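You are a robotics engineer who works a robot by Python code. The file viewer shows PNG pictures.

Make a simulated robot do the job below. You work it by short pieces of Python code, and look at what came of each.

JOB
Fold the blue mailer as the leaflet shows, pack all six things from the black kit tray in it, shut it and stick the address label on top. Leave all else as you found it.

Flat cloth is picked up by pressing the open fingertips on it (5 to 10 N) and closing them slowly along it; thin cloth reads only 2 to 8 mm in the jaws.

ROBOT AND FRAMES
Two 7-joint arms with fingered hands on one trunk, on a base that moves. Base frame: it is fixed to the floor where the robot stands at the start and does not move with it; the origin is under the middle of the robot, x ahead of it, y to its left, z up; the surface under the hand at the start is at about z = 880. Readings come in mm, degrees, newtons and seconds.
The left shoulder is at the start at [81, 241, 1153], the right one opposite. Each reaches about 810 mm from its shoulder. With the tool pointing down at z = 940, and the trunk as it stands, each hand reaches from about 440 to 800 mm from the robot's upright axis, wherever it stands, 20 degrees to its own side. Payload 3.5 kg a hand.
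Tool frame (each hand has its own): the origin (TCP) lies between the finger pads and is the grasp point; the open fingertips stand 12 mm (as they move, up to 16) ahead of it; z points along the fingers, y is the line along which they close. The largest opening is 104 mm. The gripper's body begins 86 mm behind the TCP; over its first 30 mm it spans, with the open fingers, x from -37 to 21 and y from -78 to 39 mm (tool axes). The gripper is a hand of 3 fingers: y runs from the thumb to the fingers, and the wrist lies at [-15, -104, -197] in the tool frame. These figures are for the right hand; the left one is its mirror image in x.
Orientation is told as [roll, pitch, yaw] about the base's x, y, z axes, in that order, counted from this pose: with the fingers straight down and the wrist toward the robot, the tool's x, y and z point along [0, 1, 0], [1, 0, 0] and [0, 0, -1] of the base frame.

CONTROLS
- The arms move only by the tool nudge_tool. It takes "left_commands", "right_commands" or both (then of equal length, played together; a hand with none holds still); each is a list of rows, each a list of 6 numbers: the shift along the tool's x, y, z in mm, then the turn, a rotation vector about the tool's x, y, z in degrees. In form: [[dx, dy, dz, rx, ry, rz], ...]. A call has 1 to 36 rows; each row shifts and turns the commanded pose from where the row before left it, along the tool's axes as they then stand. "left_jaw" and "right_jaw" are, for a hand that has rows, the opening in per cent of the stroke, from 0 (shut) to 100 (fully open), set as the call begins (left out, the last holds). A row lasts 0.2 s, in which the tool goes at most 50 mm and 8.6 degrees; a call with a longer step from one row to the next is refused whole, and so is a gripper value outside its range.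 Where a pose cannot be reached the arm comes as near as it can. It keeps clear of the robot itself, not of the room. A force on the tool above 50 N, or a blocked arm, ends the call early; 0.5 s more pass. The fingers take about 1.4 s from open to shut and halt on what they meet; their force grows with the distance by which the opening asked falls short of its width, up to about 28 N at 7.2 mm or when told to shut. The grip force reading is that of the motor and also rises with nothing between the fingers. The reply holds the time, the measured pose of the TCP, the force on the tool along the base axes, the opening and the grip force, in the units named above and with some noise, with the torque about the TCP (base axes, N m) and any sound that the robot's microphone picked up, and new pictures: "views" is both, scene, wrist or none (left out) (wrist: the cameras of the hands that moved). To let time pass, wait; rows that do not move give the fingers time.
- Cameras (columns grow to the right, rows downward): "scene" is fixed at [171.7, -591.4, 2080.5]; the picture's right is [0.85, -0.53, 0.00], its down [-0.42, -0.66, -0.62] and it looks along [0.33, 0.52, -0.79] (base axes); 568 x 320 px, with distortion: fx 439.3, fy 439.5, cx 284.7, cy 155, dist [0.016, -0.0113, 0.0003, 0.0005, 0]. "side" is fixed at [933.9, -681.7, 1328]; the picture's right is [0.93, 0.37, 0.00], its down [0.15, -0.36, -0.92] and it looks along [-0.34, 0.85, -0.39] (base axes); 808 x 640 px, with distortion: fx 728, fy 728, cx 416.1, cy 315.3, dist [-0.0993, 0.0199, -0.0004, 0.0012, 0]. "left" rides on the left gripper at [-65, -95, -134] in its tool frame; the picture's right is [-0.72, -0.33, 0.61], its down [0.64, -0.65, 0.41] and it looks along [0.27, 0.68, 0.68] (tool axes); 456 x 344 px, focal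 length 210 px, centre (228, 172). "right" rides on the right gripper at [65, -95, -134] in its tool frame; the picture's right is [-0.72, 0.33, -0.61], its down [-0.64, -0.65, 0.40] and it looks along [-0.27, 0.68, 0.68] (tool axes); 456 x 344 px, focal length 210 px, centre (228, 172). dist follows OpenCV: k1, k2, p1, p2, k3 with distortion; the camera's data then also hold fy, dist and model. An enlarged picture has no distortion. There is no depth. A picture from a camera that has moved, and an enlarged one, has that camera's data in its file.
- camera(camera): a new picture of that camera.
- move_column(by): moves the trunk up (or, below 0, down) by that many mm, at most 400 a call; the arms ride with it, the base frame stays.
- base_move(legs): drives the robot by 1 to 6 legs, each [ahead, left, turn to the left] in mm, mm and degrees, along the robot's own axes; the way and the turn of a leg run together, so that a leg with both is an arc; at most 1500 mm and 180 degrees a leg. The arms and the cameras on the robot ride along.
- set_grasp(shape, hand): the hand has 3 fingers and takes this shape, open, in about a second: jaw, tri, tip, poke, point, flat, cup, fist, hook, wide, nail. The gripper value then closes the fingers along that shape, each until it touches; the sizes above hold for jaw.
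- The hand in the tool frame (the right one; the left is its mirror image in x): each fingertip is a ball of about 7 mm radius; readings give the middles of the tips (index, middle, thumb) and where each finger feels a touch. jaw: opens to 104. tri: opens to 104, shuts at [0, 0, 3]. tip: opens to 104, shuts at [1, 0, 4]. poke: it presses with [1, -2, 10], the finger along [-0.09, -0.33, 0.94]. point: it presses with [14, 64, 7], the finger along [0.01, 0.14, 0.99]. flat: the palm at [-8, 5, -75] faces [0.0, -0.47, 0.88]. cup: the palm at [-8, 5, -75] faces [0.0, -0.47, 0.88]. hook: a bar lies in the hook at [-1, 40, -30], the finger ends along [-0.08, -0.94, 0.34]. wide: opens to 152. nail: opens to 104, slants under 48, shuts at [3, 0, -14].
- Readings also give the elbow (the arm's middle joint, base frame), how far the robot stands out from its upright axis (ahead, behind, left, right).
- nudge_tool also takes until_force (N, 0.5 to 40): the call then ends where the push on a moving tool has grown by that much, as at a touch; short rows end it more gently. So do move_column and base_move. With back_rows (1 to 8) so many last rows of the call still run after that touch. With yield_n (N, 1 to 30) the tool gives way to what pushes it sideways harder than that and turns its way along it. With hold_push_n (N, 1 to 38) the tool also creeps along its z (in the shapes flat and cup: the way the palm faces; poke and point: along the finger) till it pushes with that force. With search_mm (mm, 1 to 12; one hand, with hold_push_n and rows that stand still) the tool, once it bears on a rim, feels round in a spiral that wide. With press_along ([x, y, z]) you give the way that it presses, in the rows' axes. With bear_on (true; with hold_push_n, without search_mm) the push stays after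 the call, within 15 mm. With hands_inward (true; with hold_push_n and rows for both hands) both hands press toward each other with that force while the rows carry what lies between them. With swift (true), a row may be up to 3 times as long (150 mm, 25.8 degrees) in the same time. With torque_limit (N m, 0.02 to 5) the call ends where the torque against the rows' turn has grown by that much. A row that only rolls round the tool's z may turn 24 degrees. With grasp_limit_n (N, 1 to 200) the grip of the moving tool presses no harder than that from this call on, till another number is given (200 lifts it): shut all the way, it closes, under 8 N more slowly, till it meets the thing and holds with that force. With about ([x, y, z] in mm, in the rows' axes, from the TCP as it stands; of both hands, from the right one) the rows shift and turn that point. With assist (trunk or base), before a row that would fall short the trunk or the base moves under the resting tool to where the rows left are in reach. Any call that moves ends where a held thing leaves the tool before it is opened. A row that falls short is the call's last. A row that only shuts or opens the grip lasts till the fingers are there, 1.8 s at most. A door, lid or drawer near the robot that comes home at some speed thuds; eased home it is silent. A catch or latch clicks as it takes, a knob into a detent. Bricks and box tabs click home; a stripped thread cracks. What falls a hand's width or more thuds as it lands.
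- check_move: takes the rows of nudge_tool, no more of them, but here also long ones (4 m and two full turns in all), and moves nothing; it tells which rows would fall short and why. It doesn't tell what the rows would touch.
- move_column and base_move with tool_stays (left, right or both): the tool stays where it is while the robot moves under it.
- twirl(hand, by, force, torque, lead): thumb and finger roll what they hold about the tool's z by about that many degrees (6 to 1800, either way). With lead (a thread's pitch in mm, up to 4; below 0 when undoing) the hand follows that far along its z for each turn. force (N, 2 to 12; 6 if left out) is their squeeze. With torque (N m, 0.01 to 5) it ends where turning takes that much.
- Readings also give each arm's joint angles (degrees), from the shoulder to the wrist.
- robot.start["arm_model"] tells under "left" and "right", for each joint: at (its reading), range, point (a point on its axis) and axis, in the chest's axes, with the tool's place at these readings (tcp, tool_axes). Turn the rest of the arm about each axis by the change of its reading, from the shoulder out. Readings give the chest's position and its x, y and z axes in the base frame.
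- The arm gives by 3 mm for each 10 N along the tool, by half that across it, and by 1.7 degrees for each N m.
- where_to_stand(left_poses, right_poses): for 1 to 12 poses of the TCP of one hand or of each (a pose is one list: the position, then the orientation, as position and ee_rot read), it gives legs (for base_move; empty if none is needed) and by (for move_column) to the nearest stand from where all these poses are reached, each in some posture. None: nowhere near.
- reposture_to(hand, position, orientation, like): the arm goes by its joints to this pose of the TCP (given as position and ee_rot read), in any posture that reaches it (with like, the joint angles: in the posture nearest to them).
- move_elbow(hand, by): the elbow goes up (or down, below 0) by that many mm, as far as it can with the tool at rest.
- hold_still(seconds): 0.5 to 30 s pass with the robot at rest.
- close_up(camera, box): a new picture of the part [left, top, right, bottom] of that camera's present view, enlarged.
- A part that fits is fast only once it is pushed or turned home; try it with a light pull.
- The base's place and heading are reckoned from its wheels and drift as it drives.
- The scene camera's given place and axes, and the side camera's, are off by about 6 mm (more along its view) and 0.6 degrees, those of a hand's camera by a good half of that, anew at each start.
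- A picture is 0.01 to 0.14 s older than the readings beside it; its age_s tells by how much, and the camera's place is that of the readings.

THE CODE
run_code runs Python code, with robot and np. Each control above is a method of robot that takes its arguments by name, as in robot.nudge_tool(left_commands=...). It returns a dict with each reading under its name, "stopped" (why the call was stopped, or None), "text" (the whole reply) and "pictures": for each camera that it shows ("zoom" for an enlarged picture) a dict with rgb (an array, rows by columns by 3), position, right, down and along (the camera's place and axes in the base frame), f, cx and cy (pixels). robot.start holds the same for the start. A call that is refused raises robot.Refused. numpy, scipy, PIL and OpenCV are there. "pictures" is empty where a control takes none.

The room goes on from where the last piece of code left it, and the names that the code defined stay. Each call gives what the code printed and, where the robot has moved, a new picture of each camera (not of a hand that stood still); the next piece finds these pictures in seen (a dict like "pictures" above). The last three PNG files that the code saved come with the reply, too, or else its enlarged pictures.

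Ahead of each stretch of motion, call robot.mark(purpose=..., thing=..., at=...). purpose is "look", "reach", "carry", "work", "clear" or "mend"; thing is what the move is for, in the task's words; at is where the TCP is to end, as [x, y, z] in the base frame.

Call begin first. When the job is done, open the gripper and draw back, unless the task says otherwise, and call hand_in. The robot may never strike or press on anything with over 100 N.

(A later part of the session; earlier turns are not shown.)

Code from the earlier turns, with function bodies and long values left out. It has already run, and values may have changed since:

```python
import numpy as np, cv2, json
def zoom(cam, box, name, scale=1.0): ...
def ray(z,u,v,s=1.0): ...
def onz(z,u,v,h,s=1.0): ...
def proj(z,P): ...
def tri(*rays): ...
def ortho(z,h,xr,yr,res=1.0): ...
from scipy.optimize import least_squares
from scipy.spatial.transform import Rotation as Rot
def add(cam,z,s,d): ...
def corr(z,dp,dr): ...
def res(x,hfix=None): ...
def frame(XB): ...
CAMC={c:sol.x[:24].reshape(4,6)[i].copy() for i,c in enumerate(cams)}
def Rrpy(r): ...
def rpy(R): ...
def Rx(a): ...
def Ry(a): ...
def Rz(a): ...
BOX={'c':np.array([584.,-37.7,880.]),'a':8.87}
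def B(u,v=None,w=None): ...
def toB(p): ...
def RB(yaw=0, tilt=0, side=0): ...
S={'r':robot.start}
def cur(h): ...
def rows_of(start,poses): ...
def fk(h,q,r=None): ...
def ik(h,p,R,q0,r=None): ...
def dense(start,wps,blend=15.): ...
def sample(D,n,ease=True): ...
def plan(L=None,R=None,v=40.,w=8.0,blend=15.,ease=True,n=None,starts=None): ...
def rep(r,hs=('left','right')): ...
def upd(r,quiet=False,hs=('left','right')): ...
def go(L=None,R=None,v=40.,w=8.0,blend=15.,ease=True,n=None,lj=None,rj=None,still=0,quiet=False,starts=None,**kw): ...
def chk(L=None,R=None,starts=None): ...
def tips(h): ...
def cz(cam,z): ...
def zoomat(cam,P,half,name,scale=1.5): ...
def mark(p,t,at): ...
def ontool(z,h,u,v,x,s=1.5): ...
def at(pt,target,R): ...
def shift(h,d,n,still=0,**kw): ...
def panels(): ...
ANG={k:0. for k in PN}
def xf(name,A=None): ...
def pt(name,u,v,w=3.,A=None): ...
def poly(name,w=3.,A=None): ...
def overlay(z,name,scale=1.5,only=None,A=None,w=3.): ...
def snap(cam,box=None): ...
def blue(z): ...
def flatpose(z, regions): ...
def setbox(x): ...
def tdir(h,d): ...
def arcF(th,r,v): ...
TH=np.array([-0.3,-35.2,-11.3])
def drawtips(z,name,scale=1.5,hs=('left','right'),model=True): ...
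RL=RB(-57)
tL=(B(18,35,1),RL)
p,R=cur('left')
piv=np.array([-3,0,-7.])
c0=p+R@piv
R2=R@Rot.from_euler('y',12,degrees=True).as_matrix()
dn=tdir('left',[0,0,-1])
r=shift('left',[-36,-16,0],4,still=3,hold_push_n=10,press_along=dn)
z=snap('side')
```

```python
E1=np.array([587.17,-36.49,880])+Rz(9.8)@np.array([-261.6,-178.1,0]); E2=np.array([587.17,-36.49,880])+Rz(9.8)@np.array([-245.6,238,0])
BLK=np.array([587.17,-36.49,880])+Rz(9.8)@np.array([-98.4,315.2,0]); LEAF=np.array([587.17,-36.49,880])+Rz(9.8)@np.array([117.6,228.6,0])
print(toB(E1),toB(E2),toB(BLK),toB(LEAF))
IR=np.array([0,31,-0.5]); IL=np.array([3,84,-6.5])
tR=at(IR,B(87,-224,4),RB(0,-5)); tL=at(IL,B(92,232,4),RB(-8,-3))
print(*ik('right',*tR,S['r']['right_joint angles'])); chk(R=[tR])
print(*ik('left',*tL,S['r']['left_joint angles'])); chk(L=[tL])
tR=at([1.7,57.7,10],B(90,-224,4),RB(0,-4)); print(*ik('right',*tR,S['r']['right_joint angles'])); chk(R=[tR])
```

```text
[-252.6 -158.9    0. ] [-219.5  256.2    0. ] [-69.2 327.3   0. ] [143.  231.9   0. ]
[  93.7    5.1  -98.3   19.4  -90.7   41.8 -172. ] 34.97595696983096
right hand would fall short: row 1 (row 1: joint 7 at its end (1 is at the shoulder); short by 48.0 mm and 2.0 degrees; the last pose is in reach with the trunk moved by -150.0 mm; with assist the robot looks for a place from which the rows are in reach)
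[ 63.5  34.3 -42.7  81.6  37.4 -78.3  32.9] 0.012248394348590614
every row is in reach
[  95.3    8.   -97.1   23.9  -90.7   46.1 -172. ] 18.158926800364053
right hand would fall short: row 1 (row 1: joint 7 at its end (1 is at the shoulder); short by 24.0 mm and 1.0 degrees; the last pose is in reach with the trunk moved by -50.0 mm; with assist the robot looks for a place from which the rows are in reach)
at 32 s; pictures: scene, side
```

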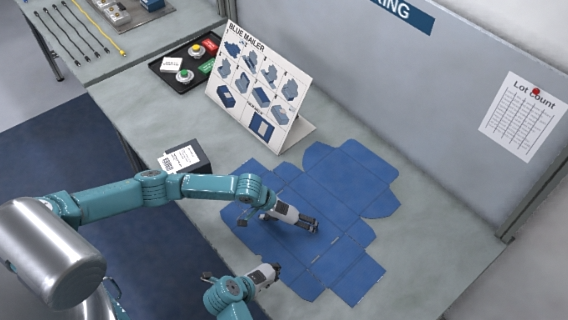

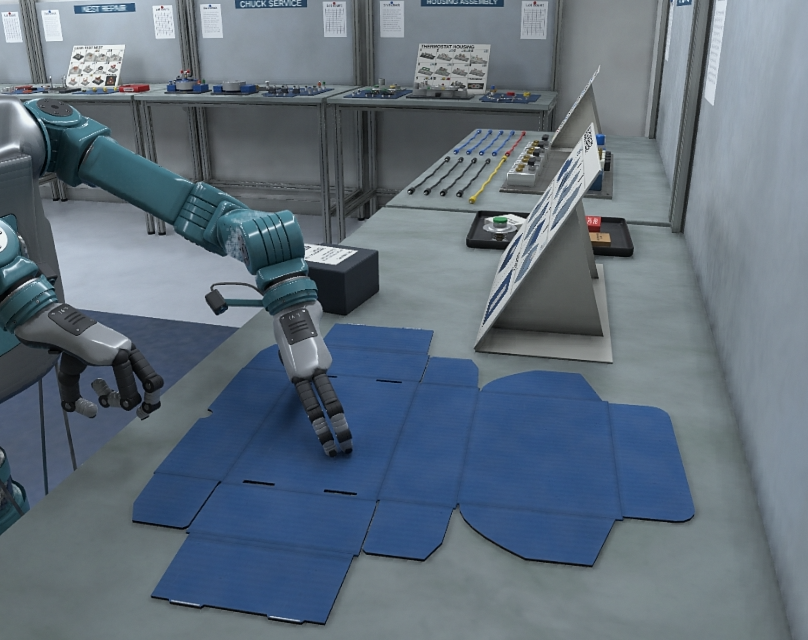

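```python
RLh=RB(-8,-3); RRh=RB(0,-5)
tL=at(IL,B(90,232,2),RLh); tR=at(IR,B(-77,-172,4.5),RRh)
mark('reach','blue mailer, edges to pull by',tL[0])
pL,RLc=cur('left')
go(L=[(pL+[0,0,22],RLc),at(IL,B(86,222,24),RLh),tL],R=[at(IR,B(-90,-168,25),RRh),tR],v=40,blend=10)
r=upd(robot.nudge_tool(left_commands=[[0.]*6]*3,right_commands=[[0.]*6]*3,hold_push_n=2.5))
mark('carry','blue mailer, to the bench edge',at(IL,B(-14,218,0),RLh)[0])
pL,RLc=cur('left'); pR,RRc=cur('right'); Rb=Rz(BOX['a'])
go(L=[(pL+Rb@np.array([-103,-8,0]),RLc)],R=[(pR+Rb@np.array([-128,-4,0]),RRc)],v=20,hold_push_n=2.5)
BOX['c']=BOX['c']+Rb@np.array([-110,-8,0]); BOX['a']-=3
overlay(snap('side',[0,290,600,640]),'a.png')
```

```text
t 35.3 stopped: None
  left B [  4.7 242.4  -3.2] rpyB [ 0.4  2.7 -8.1] F_B [-1.5 -1.1  4.4] w 152.0 g 0.0 q [63, 36, -44, 83, 37, -78, 34]
  right B [-109.1 -172.5    6.5] rpyB [-0.2  4.9  0. ] F_B [ 0.   0.5 -0.1] w 53.5 g 0.0 q [87, 35, -83, 86, -122, 65, -136]
   | left_touch: [-, [7.9, 88.1, -7.7], -]
   | left joints allow a turn about the tool's z of: [80.0, -90.0]
   | right joints allow a turn about the tool's z of: [100.0, -20.0]
t 36.5 stopped: None
  left B [  5.  242.8  -2.8] rpyB [ 0.4  2.6 -7.8] F_B [-0.2 -0.7  3.3] w 151.9 g 0.0 q [63, 36, -44, 83, 37, -78, 34]
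  right B [-108.9 -172.9    3.3] rpyB [-0.2  4.9  0. ] F_B [ 0.3 -0.5  1.5] w 53.5 g 0.1 q [87, 35, -83, 86, -122, 65, -136]
   | left_mean force: [0.15, -0.85, 3.85]
   | left_touch: [-, [8.5, 87.9, -6.3], -]
   | right_mean force: [0.18, -0.15, 0.34]
   | right_touch: [[2.6, 32.6, -0.7], -, -]
   | left joints allow a turn about the tool's z of: [80.0, -90.0]
   | right joints allow a turn about the tool's z of: [100.0, -20.0]
t 38.7 stopped: None
  left B [-99.2 235.1  -0.8] rpyB [ 0.4  3.2 -7.8] F_B [-0.  -1.   1.2] w 152.0 g 0.0 q [52, 44, -42, 112, 36, -89, 49]
  right B [-236.4 -175.8    4.2] rpyB [-0.1  4.6 -0.1] F_B [0.3 0.3 3.3] w 54.1 g 0.1 q [83, 53, -83, 121, -130, 72, -120]
   | left_touch: [[-7.0, 83.1, -7.8], [10.5, 78.6, -8.3], -]
   | right_touch: [[2.9, 33.1, -1.2], -, -]
   | left joints allow a turn about the tool's z of: [160.0, -140.0]
   | right joints allow a turn about the tool's z of: [310.0, -30.0]
at 39 s; pictures: scene, right, left, side, a.png
```

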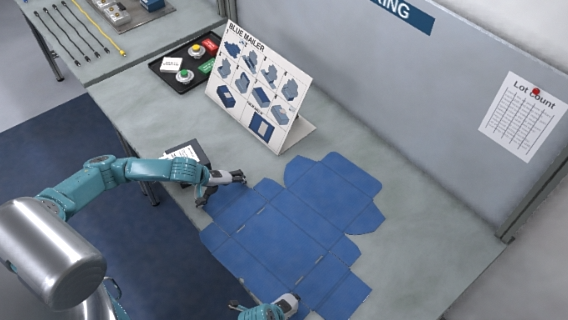

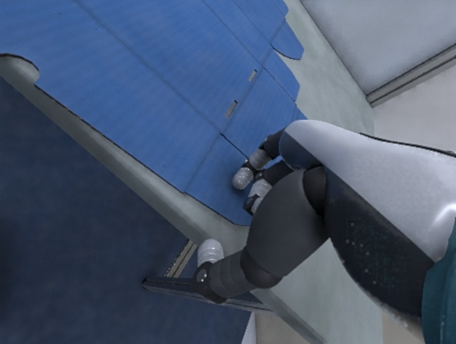

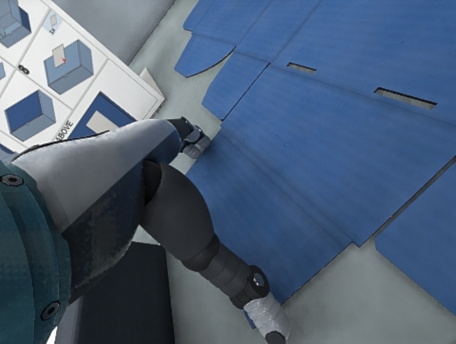

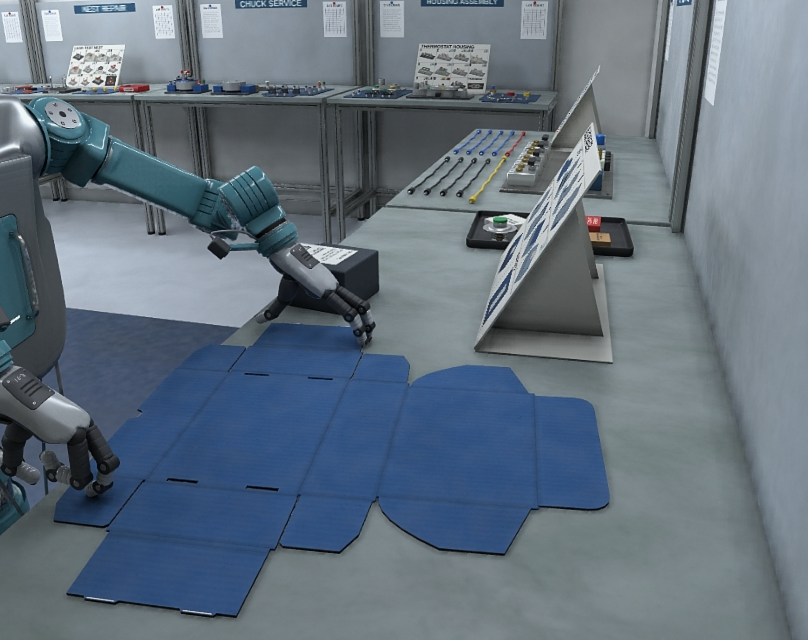

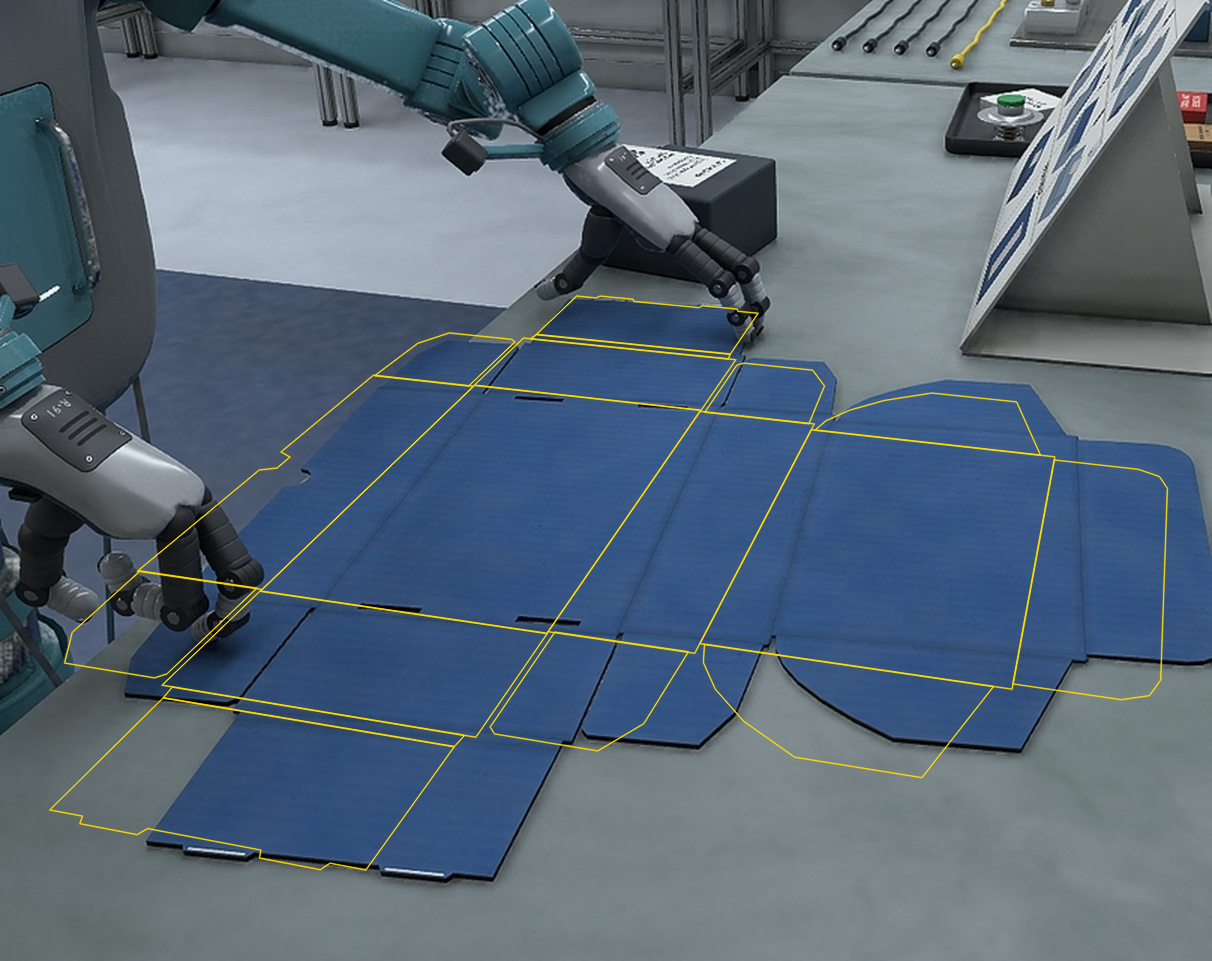

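```python
def fitpose(items,x0=None,free=()):
    # items: (z,scale,panel,(u,v[,w]),(px,py)); free: names of hinge angles to fit as well
    x0=np.r_[BOX['c'][:2],BOX['a'],[ANG[k] for k in free]]
    def f(x):
        A=dict(ANG); A.update(dict(zip(free,x[3:]))); r=[]
        for z,s,pn,uv,px in items:
            P=np.array([x[0],x[1],880.])+Rz(x[2])@pt(pn,*uv,A=A) if len(uv)==3 else np.array([x[0],x[1],880.])+Rz(x[2])@pt(pn,uv[0],uv[1],3.,A)
            r+=list(((proj(z,P)[0]+0.5)*s-0.5-px)/(z['f']*s)*((P-z['position'])@z['along']))
        return np.array(r)
    s=least_squares(f,x0); setbox(s.x[:3])
    for k,a in zip(free,s.x[3:]): ANG[k]=float(a); print(k,round(a,1))
    print('res mm',s.fun)
zS=cz('side',seen['side'])
fitpose([(zS,1,'iR',(-75.3,-287),(67,593)),(zS,1,'iR',(75.3,-287),(237,614)),(zS,1,'wR',(288,-184),(504,552)),(zS,1,'wL',(288,184),(512,367)),(zS,1,'iL',(-75.3,287),(272,323))])
setbox(flatpose(snap('side'),[(-100,100,-310,-215),(200,410,-200,200),(-60,40,215,300)]))
print(toB(E1),toB(E2),toB(BLK),toB(LEAF))
overlay(snap('side',[0,290,620,640]),'a.png')
drawtips(snap('right'),'b.png',3,hs=['right'])
drawtips(snap('left'),'c.png',3,hs=['left'])
```

```text
box [492.78, -74.73, 14.6]
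res mm [ 0.3 -0.8 -0.4  0.4  1.3  0.9 -2.2  0.3  1.1 -0.2]
box [492.22, -75.54, 14.72]
[-174.2 -141.4    0. ] [-122.5  271.8    0. ] [ 30.7 336.1   0. ] [238.5 231.3   0. ]
at 39 s; pictures: a.png, b.png, c.png
```

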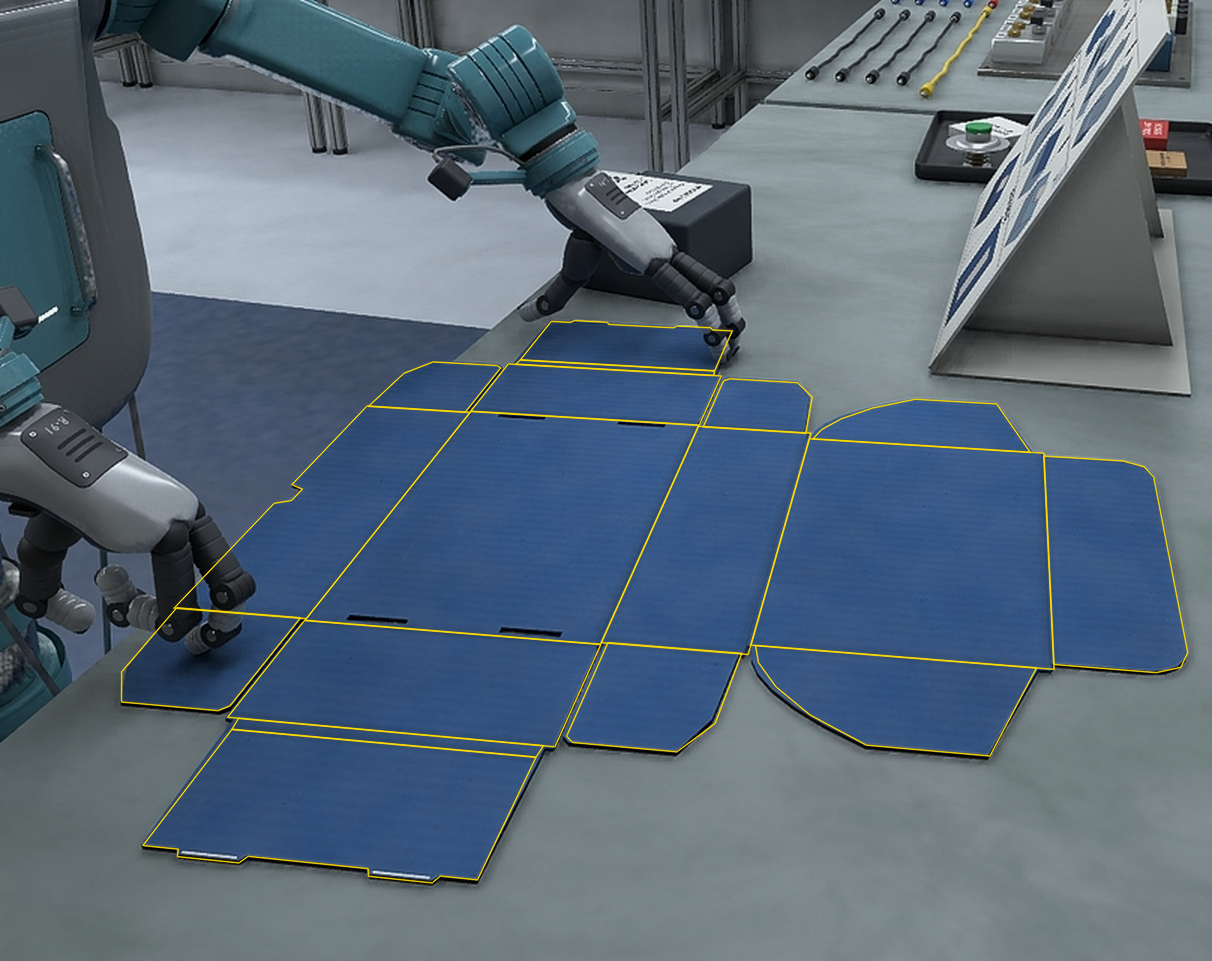

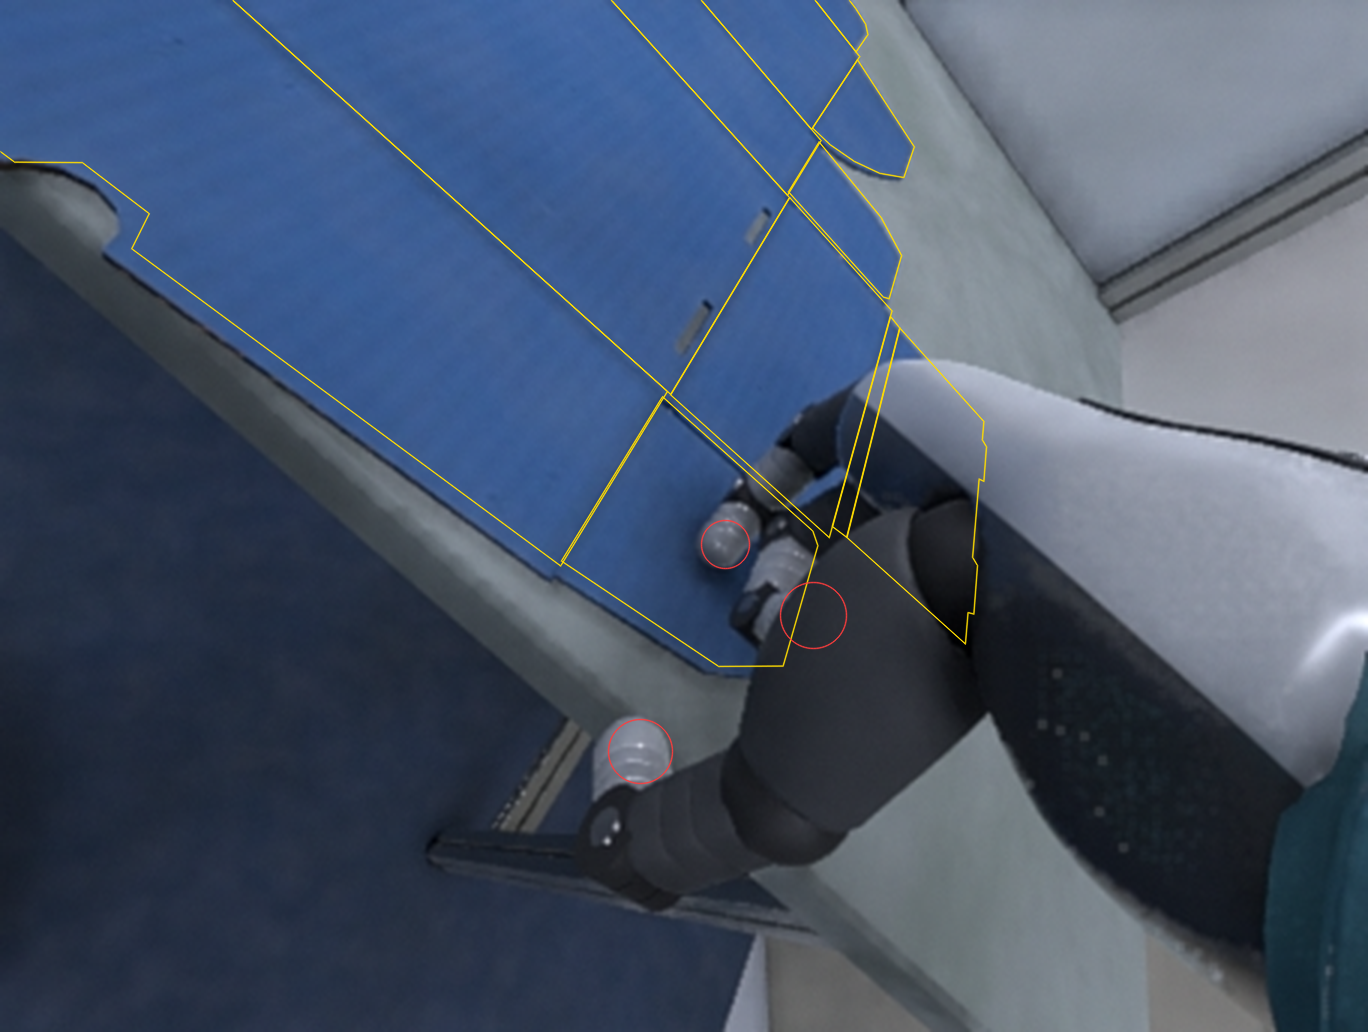

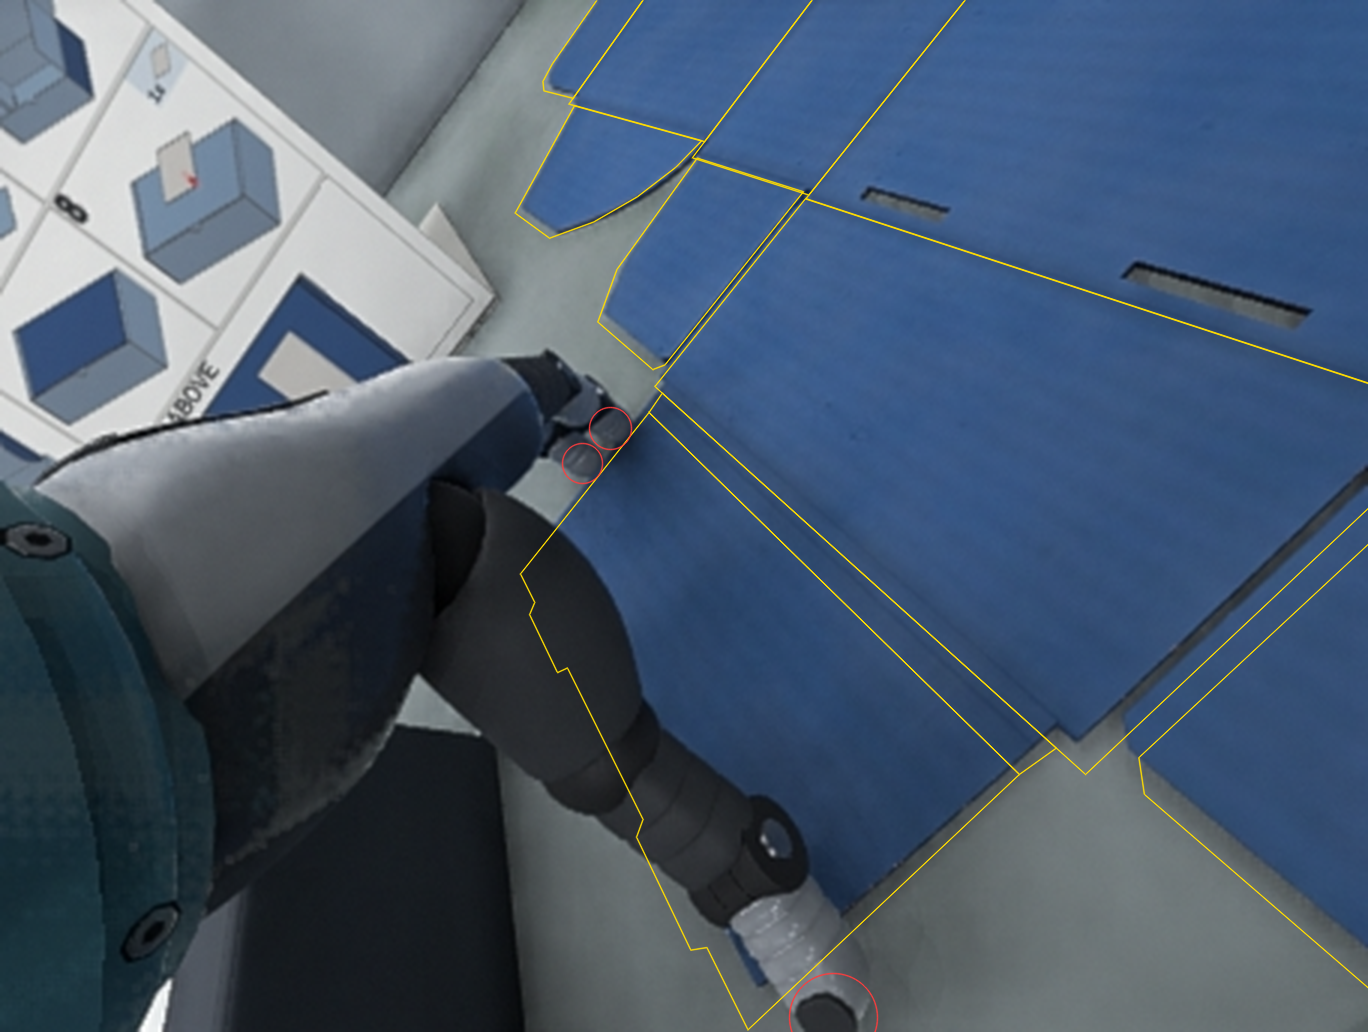

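```python
RRh=RB(-8,-5); tR=at(IR,B(86,-226,1.5),RRh); chk(R=[tR])
mark('reach','blue mailer, right flap edge',tR[0])
pR,RRc=cur('right')
go(R=[(pR+[8,0,18],RRc),at(IR,B(80,-224,18),RRh),tR],v=40,blend=8)
mark('carry','blue mailer, to the bench edge',at(IR,B(30,-226,1),RRh)[0])
pL,RLc=cur('left'); pR,RRc=cur('right'); Rb=Rz(BOX['a'])
go(L=[(pL+Rb@np.array([-10,0,-1]),RLc)],R=[(pR+Rb@np.array([-56,0,-0.5]),RRc)],v=14)
BOX['c']=BOX['c']+Rb@np.array([-28,0,0]); BOX['a']-=4.5
setbox(flatpose(snap('side'),[(-100,100,-310,-250),(200,410,-200,200),(-60,40,215,300)]))
print(toB(E1),toB(E2),toB(BLK),toB(LEAF))
overlay(snap('side',[0,290,620,640]),'a.png')
```

```text
every row is in reach
t 40.8 stopped: None
  right B [  55.1 -220.6    1.4] rpyB [ 0.1  5.3 -8. ] F_B [-0.2 -0.5  3.1] w 54.1 g 0.1 q [89, 19, -79, 46, -114, 58, -157]
   | left_touch: [[-6.1, 83.5, -8.3], [10.2, 79.1, -8.5], -]
   | right_touch: [[3.6, 31.2, -1.2], -, -]
   | right joints allow a turn about the tool's z of: [50.0, 0.0]
t 42.5 stopped: None
  left B [-12.5 246.   -0.9] rpyB [  0.5   2.9 -10.4] F_B [0.5 0.2 2.1] w 152.0 g 0.0 q [51, 44, -42, 114, 35, -90, 50]
  right B [  -0.3 -222.     2.1] rpyB [ 0.1  5.2 -8. ] F_B [0.8 0.1 3.4] w 54.0 g 0.1 q [87, 33, -81, 72, -119, 62, -144]
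   | left_touch: [[-5.8, 82.6, -9.4], [10.4, 81.2, -9.0], -]
   | right_touch: [[2.7, 32.3, -1.5], -, -]
   | left joints allow a turn about the tool's z of: [200.0, -130.0]
   | right joints allow a turn about the tool's z of: [80.0, -10.0]
box [464.59, -76.46, 10.21]
[-135.2 -158.6    0. ] [-116.2  257.4    0. ] [ 31.6 333.5   0. ] [247.  245.4   0. ]
at 43 s; pictures: scene, right, left, side, a.png
```

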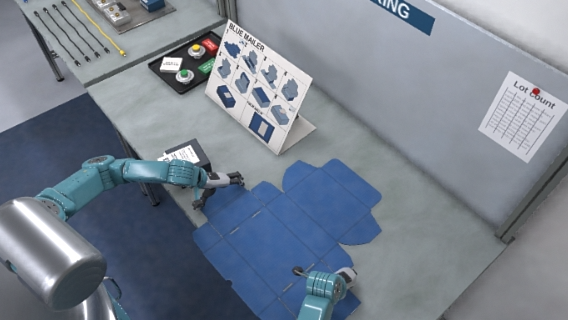

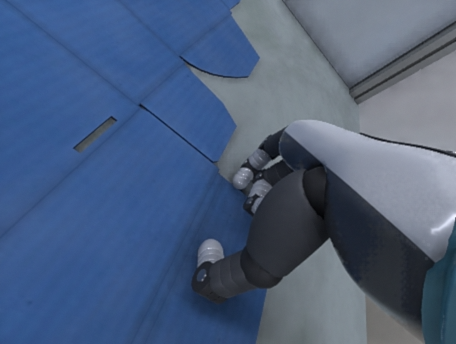

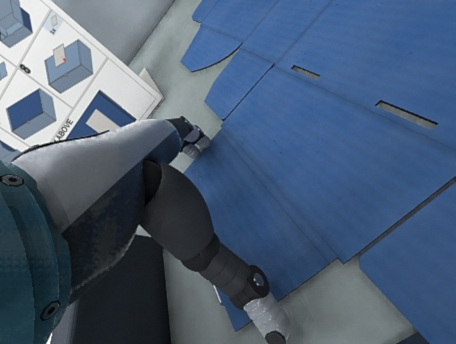

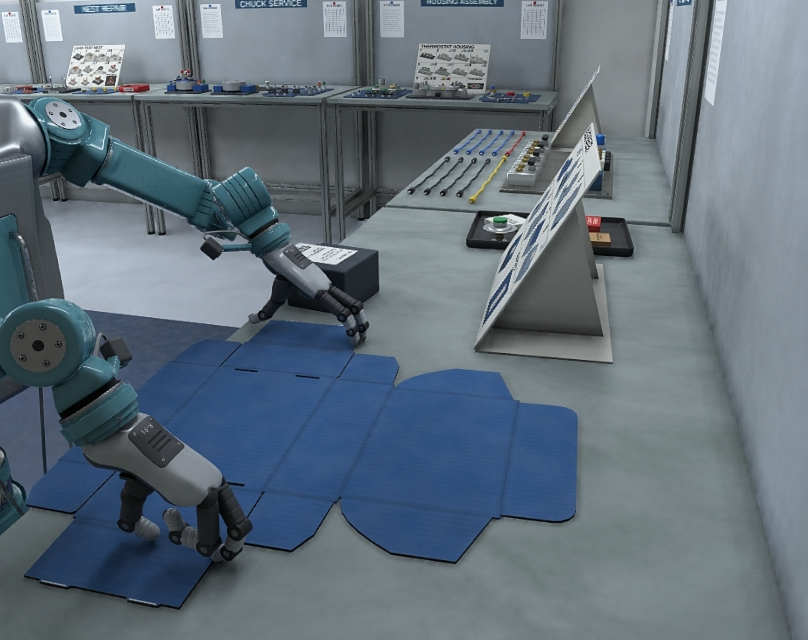

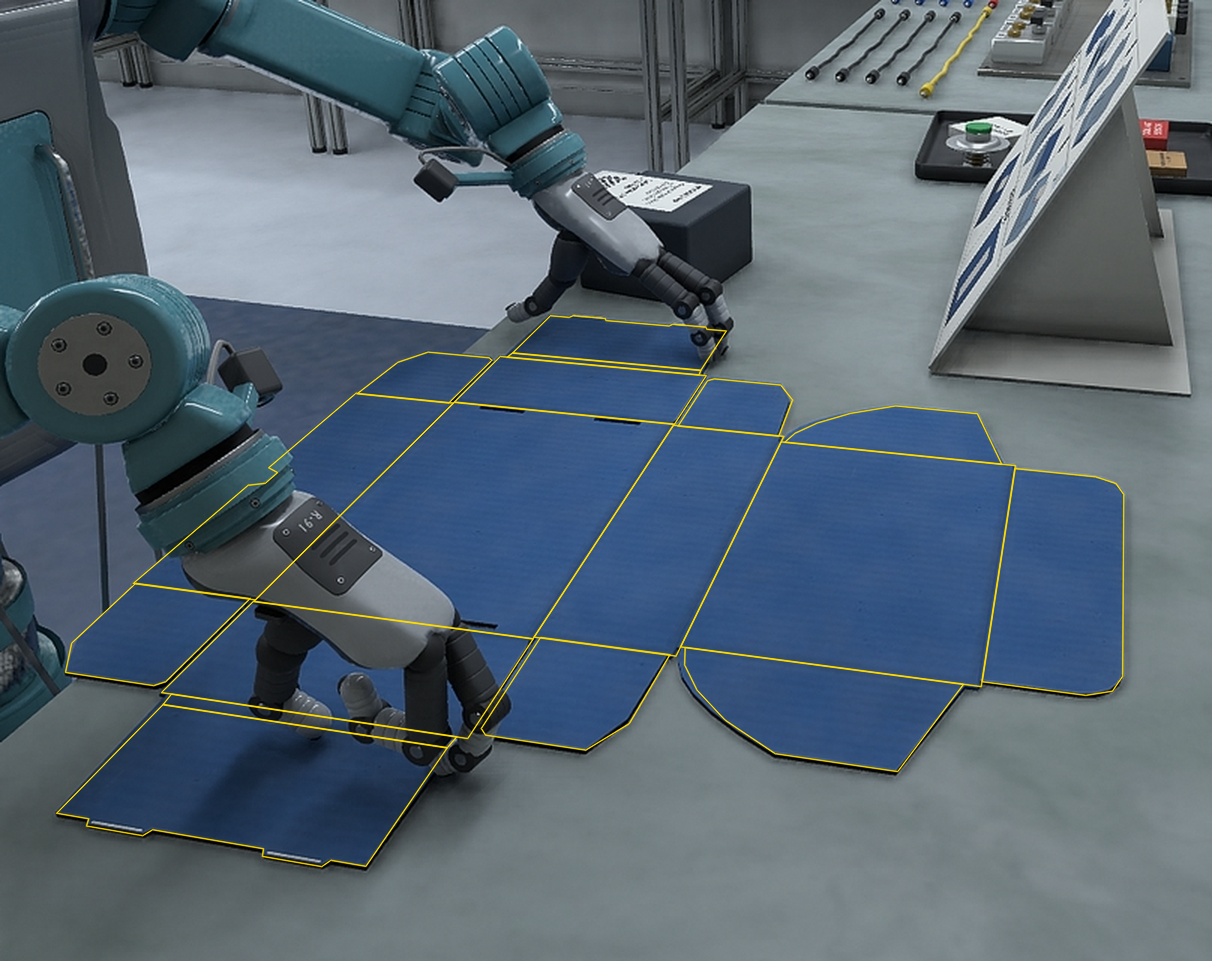

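```python
def apply_off(d):
    d=np.array(d,float)
    for c_ in('scene','side'): CAMC[c_][:3]+=d
    BOX['c']=BOX['c']+d
    global E1,E2,BLK,LEAF
    E1=E1+d;E2=E2+d;BLK=BLK+d;LEAF=LEAF+d
apply_off([-2.2,-2.5,0])
def thF(th,s,v,n=8.9):
    a=np.radians(th); return B(-82.5-s*np.cos(a)-n*np.sin(a),v,1.5+s*np.sin(a)-n*np.cos(a))
Rk=RB(45,23)
wR=[(cur('right')[0]+[4,0,22],cur('right')[1]),at(TH,B(-150,-140,35),RB(35,12)),at(TH,B(-176,-105,8),Rk),at(TH,B(-174,-102,-11),Rk),at(TH,B(-154.5,-85,-11),Rk)]
wL=[(cur('left')[0]+[4,0,25],cur('left')[1]),(B(15,60,25),RB(-68)),(B(20,33,8),RB(-72)),(B(20,33,-2),RB(-72))]
chk(L=wL,R=wR)
q=S['r']['right_joint angles']
for t in wR: q,e=ik('right',*t,q); print(q,e)
arc=[at(TH,thF(t,np.interp(t,[0,60],[72,67]),-85),RB(np.interp(t,[10,80],[45,10]),np.interp(t,[5,70],[23,3]))) for t in range(5,116,10)]
chk(R=wR+arc)
```

```text
every row is in reach
every row is in reach
[  89.3   32.7  -80.4   71.2 -117.    63.8 -145.1] 0.000950727294245555
[  78.9   59.6  -81.1  125.3 -125.6   43.4 -150.5] 0.011868381186573336
[  68.5   62.1  -81.7  128.8 -136.6   26.4 -153.2] 0.006832311253160874
[  65.5   60.5  -81.6  126.6 -140.    25.1 -152.6] 0.0021545167084008107
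[  66.6   55.3  -81.3  123.2 -139.9   27.1 -152.1] 0.0009699468630413063
every row is in reach
at 43 s; pictures: scene, side
```

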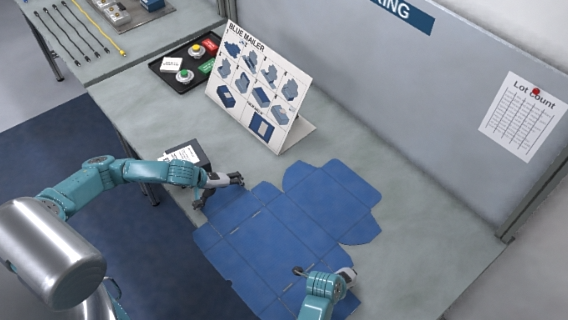

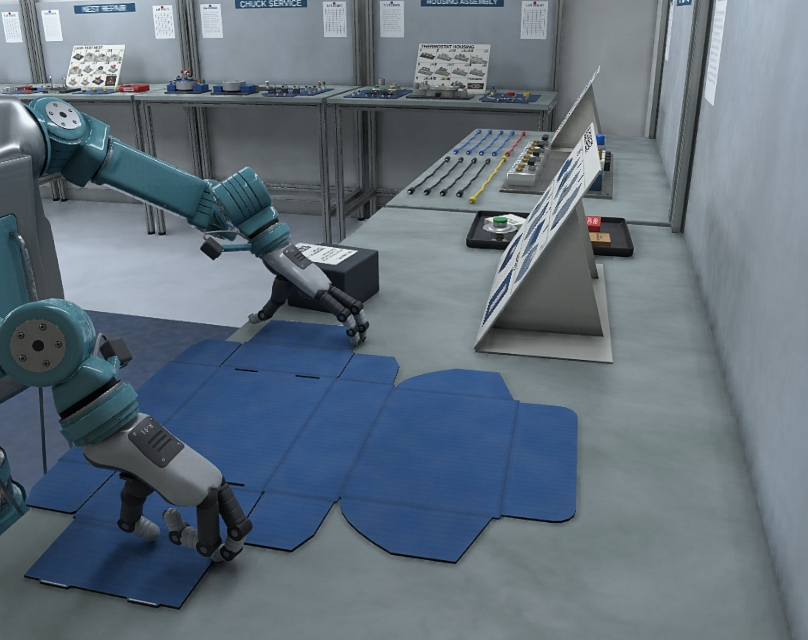

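```python
mark('reach','blue mailer, front wall',wR[-1][0])
go(L=wL,R=wR,v=40,blend=6)
r=upd(robot.nudge_tool(left_commands=[[0.]*6]*4,hold_push_n=22,bear_on=True),hs=['left'])
drawtips(snap('right',[130,130,330,330]),'b.png',2,hs=['right'])
```

```text
t 45.6 stopped: None
  left B [19.6 32.2 -3.7] rpyB [ -0.6   0.1 -71.9] F_B [-0.   1.   1.1] w 151.8 g 0.1 q [68, 17, -51, 76, 64, -72, -19]
  right B [-130.5  -60.6   -8.9] rpyB [ -0.1 -22.7  45. ] F_B [-0.1  0.  -0.5] w 54.0 g 0.1 q [66, 56, -81, 124, -140, 28, -152]
   | left_touch: [-, [12.0, 87.6, -5.9], -]
   | left joints allow a turn about the tool's z of: [50.0, -140.0]
   | right joints allow a turn about the tool's z of: [30.0, -10.0]
t 47.0 stopped: None
  left B [20.5 31.9 -6.5] rpyB [  0.1  -0.9 -71.8] F_B [-1.1  4.  19.4] w 151.8 g 0.0 q [67, 17, -51, 76, 64, -70, -20]
   | left_mean force: [-1.97, 2.99, 13.65]
   | left_still pressing with: 22
   | left_touch: [[-6.3, 82.0, -7.6], [9.4, 88.5, -7.9], [-0.2, -84.2, -11.4]]
   | right_mean force: [-0.15, -0.16, -0.08]
   | left joints allow a turn about the tool's z of: [40.0, -140.0]
at 47 s; pictures: scene, right, left, side, b.png
```

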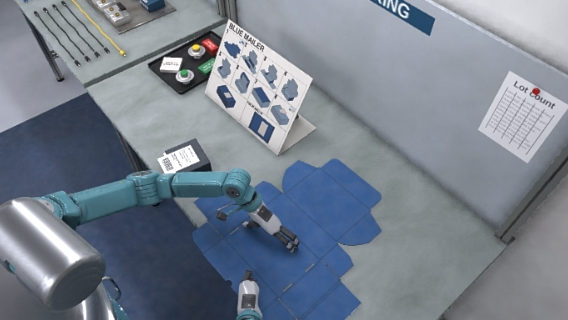

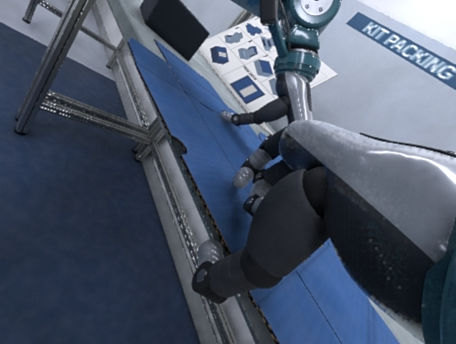

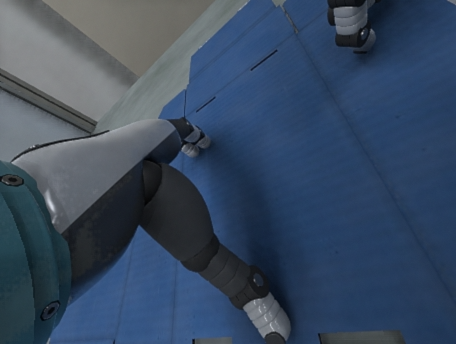

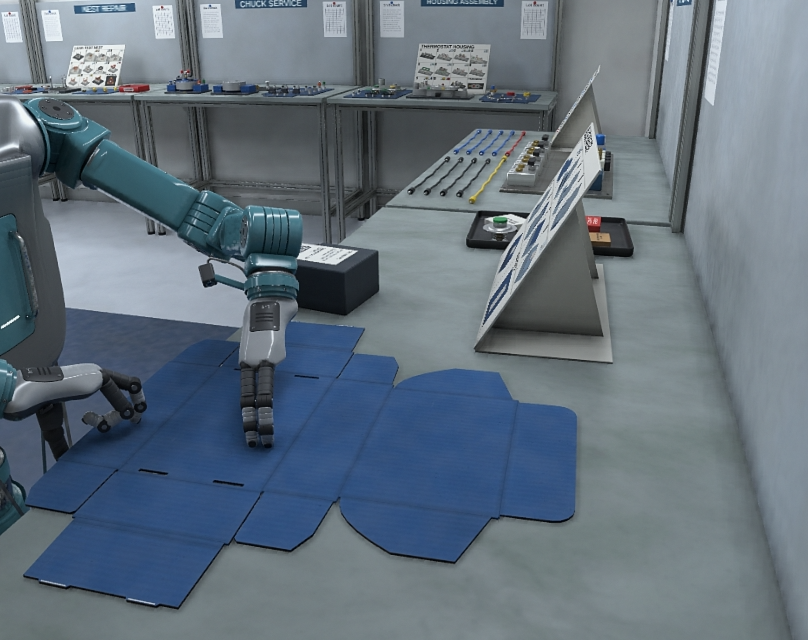

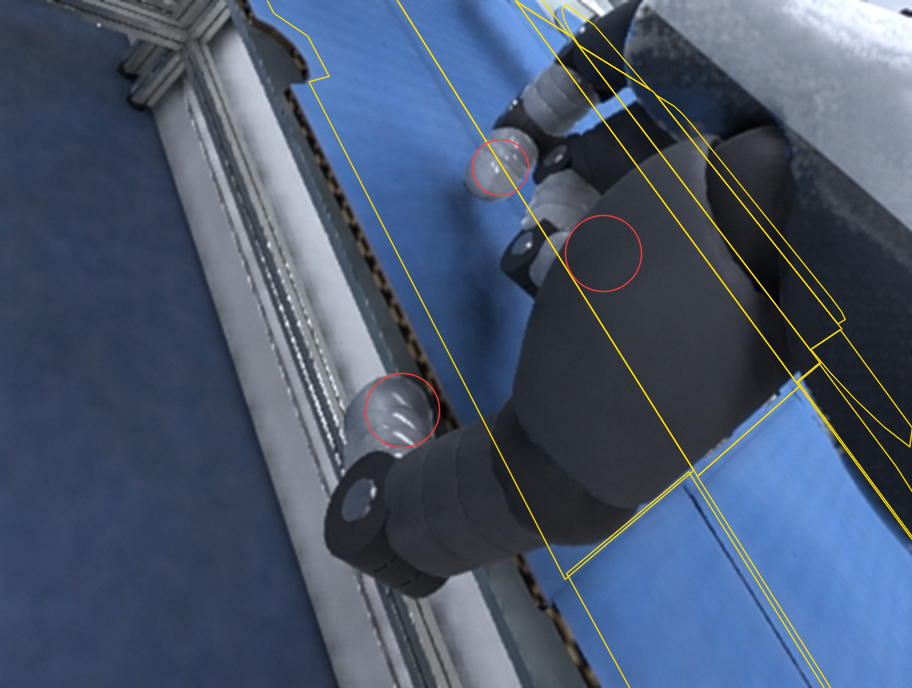

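```python
HC={}
for h in('left','right'):
    R_=Rrpy(robot.start[h+'_ee_rot']); HC[h]=np.r_[R_.T@CAMC[h][:3],R_.T@CAMC[h][3:]]
def cz(cam,z):
    if cam in('scene','side'): return corr(z,CAMC[cam][:3],CAMC[cam][3:])
    R_=cur(cam)[1]; return corr(z,R_@HC[cam][:3],R_@HC[cam][3:])
def poseF(t): return at(TH,thF(t,np.interp(t,[0,60],[72,67]),-85),RB(np.interp(t,[10,80],[45,10]),np.interp(t,[5,70],[23,3])))
mark('work','blue mailer, front wall',poseF(112)[0])
r=go(R=[poseF(t) for t in range(0,41,5)],v=18,blend=0,still=2)
print(r['right_fingertips'],r['right_moment'])
ANG['front']=40
drawtips(snap('side',[0,290,400,640]),'a.png')
```

```text
t 48.3 stopped: None
  right B [-108.3  -66.4   33. ] rpyB [  0.1 -12.4  30.4] F_B [-3.3 -1.8 -4.3] w 54.3 g 0.2 q [76, 48, -78, 126, -138, 55, -137]
   | left_mean force: [-3.03, 2.51, 22.13]
   | left_still pressing with: 22
   | left_touch: [-, [9.9, 89.5, -7.4], [-0.6, -83.7, -10.7]]
   | right_mean force: [-2.52, -1.55, -4.4]
   | right_touch: [-, -, [-2.3, -32.6, -13.5]]
   | right joints allow a turn about the tool's z of: [330.0, -20.0]
[[0.3, 34.0, -10.6], [-8.3, -3.5, -47.3], [0.0, -36.0, -10.1]] [0.07, -0.12, 0.01]
at 48 s; pictures: scene, right, side, a.png
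```

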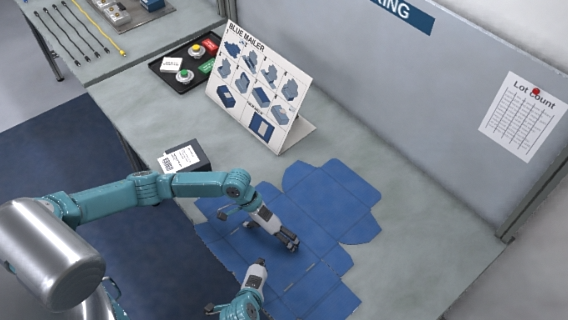

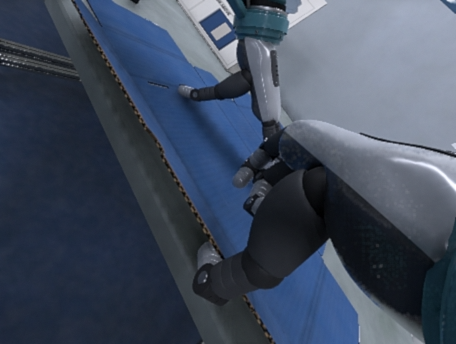

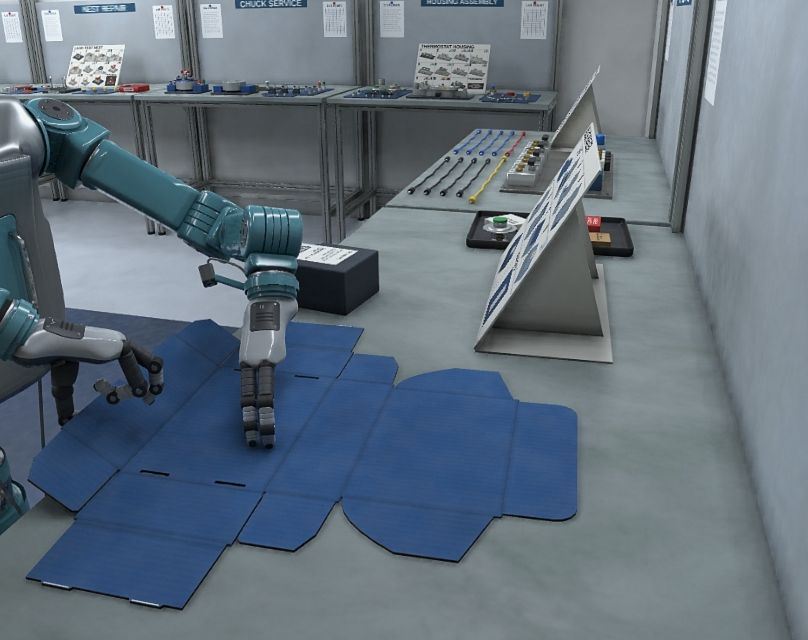

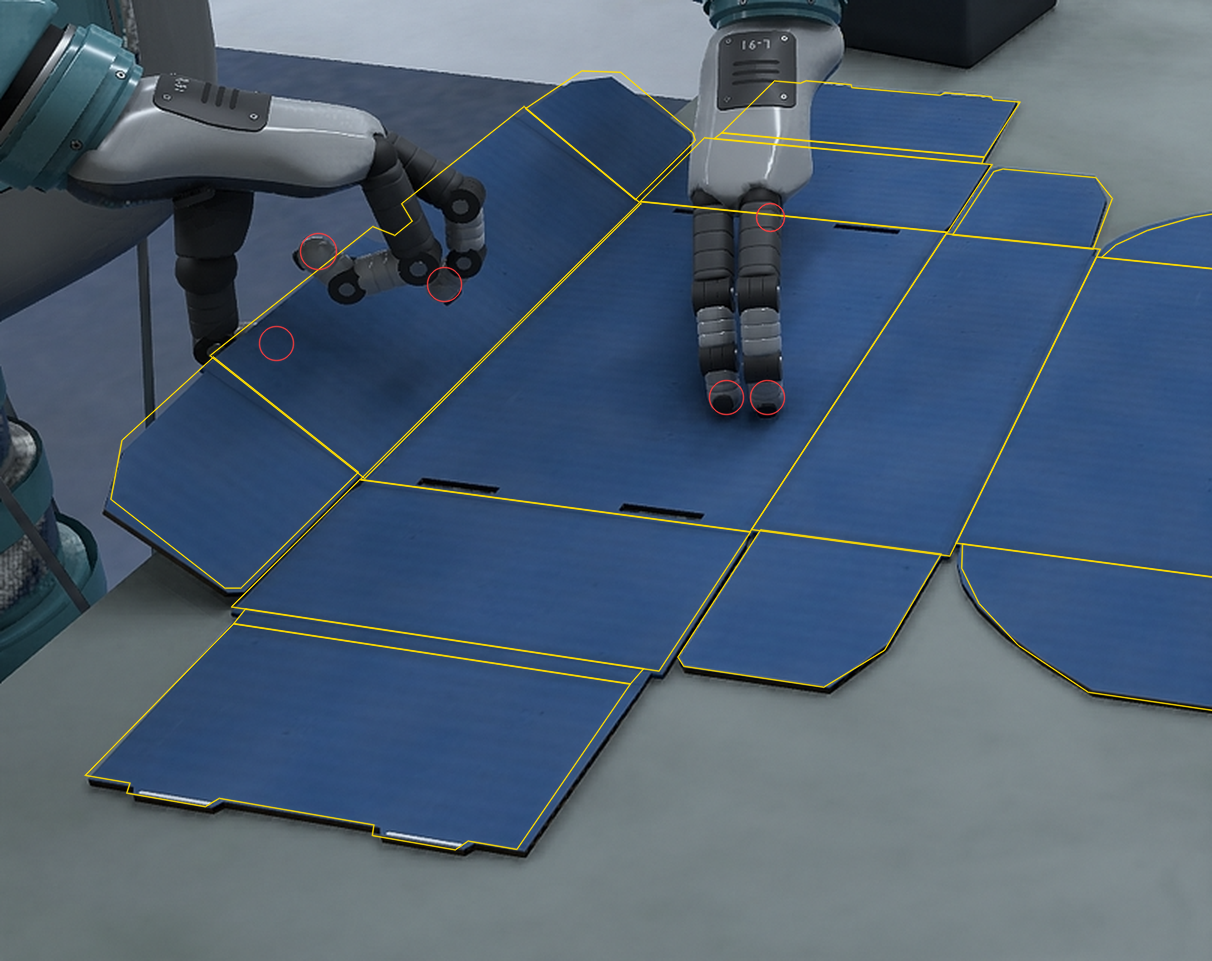

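```python
r=go(R=[poseF(t) for t in range(45,113,5)]+[poseF(112)],v=18,blend=0,still=2)
zA=snap('side',[0,290,400,640])
p,R=cur('right'); print('ball',toB(tips('right')[2]))
ANG['front']=110; drawtips(zA,'a.png')
mark('clear','blue mailer, front wall',poseF(75)[0])
r=go(R=[poseF(t) for t in range(105,74,-5)],v=18,blend=0,still=1)
ANG['front']=90
zB=snap('side',[0,290,400,640]); drawtips(zB,'b.png')
```

```text
t 50.6 stopped: None
  right B [-29.4 -77.   59.1] rpyB [ 0. -3. 10.] F_B [-3.5 -0.7 -0.7] w 53.9 g 0.1 q [85, 33, -76, 106, -132, 74, -128]
   | left_mean force: [0.98, 0.94, 20.8]
   | left_still pressing with: 22
   | left_touch: [-, [9.1, 88.5, -7.6], [0.1, -84.6, -12.0]]
   | right_mean force: [-3.69, -1.06, -0.76]
   | right_touch: [-, -, [-3.2, -31.9, -1.9]]
   | right joints allow a turn about the tool's z of: [140.0, -30.0]
ball [-65.3 -83.4  67.3]
t 52.5 stopped: None
  right B [-72.1 -77.7  55.5] rpyB [-0.1 -3.  12.4] F_B [-0.5 -0.1  0.2] w 53.6 g 0.0 q [83, 38, -76, 116, -132, 75, -125]
   | left_still pressing with: 22
   | left_touch: [-, [10.4, 88.1, -6.4], [0.4, -84.0, -11.0]]
   | right_touch: [-, -, [-1.0, -29.0, -11.8]]
   | right joints allow a turn about the tool's z of: [320.0, -30.0]
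at 53 s; pictures: scene, right, side, a.png, b.png
```

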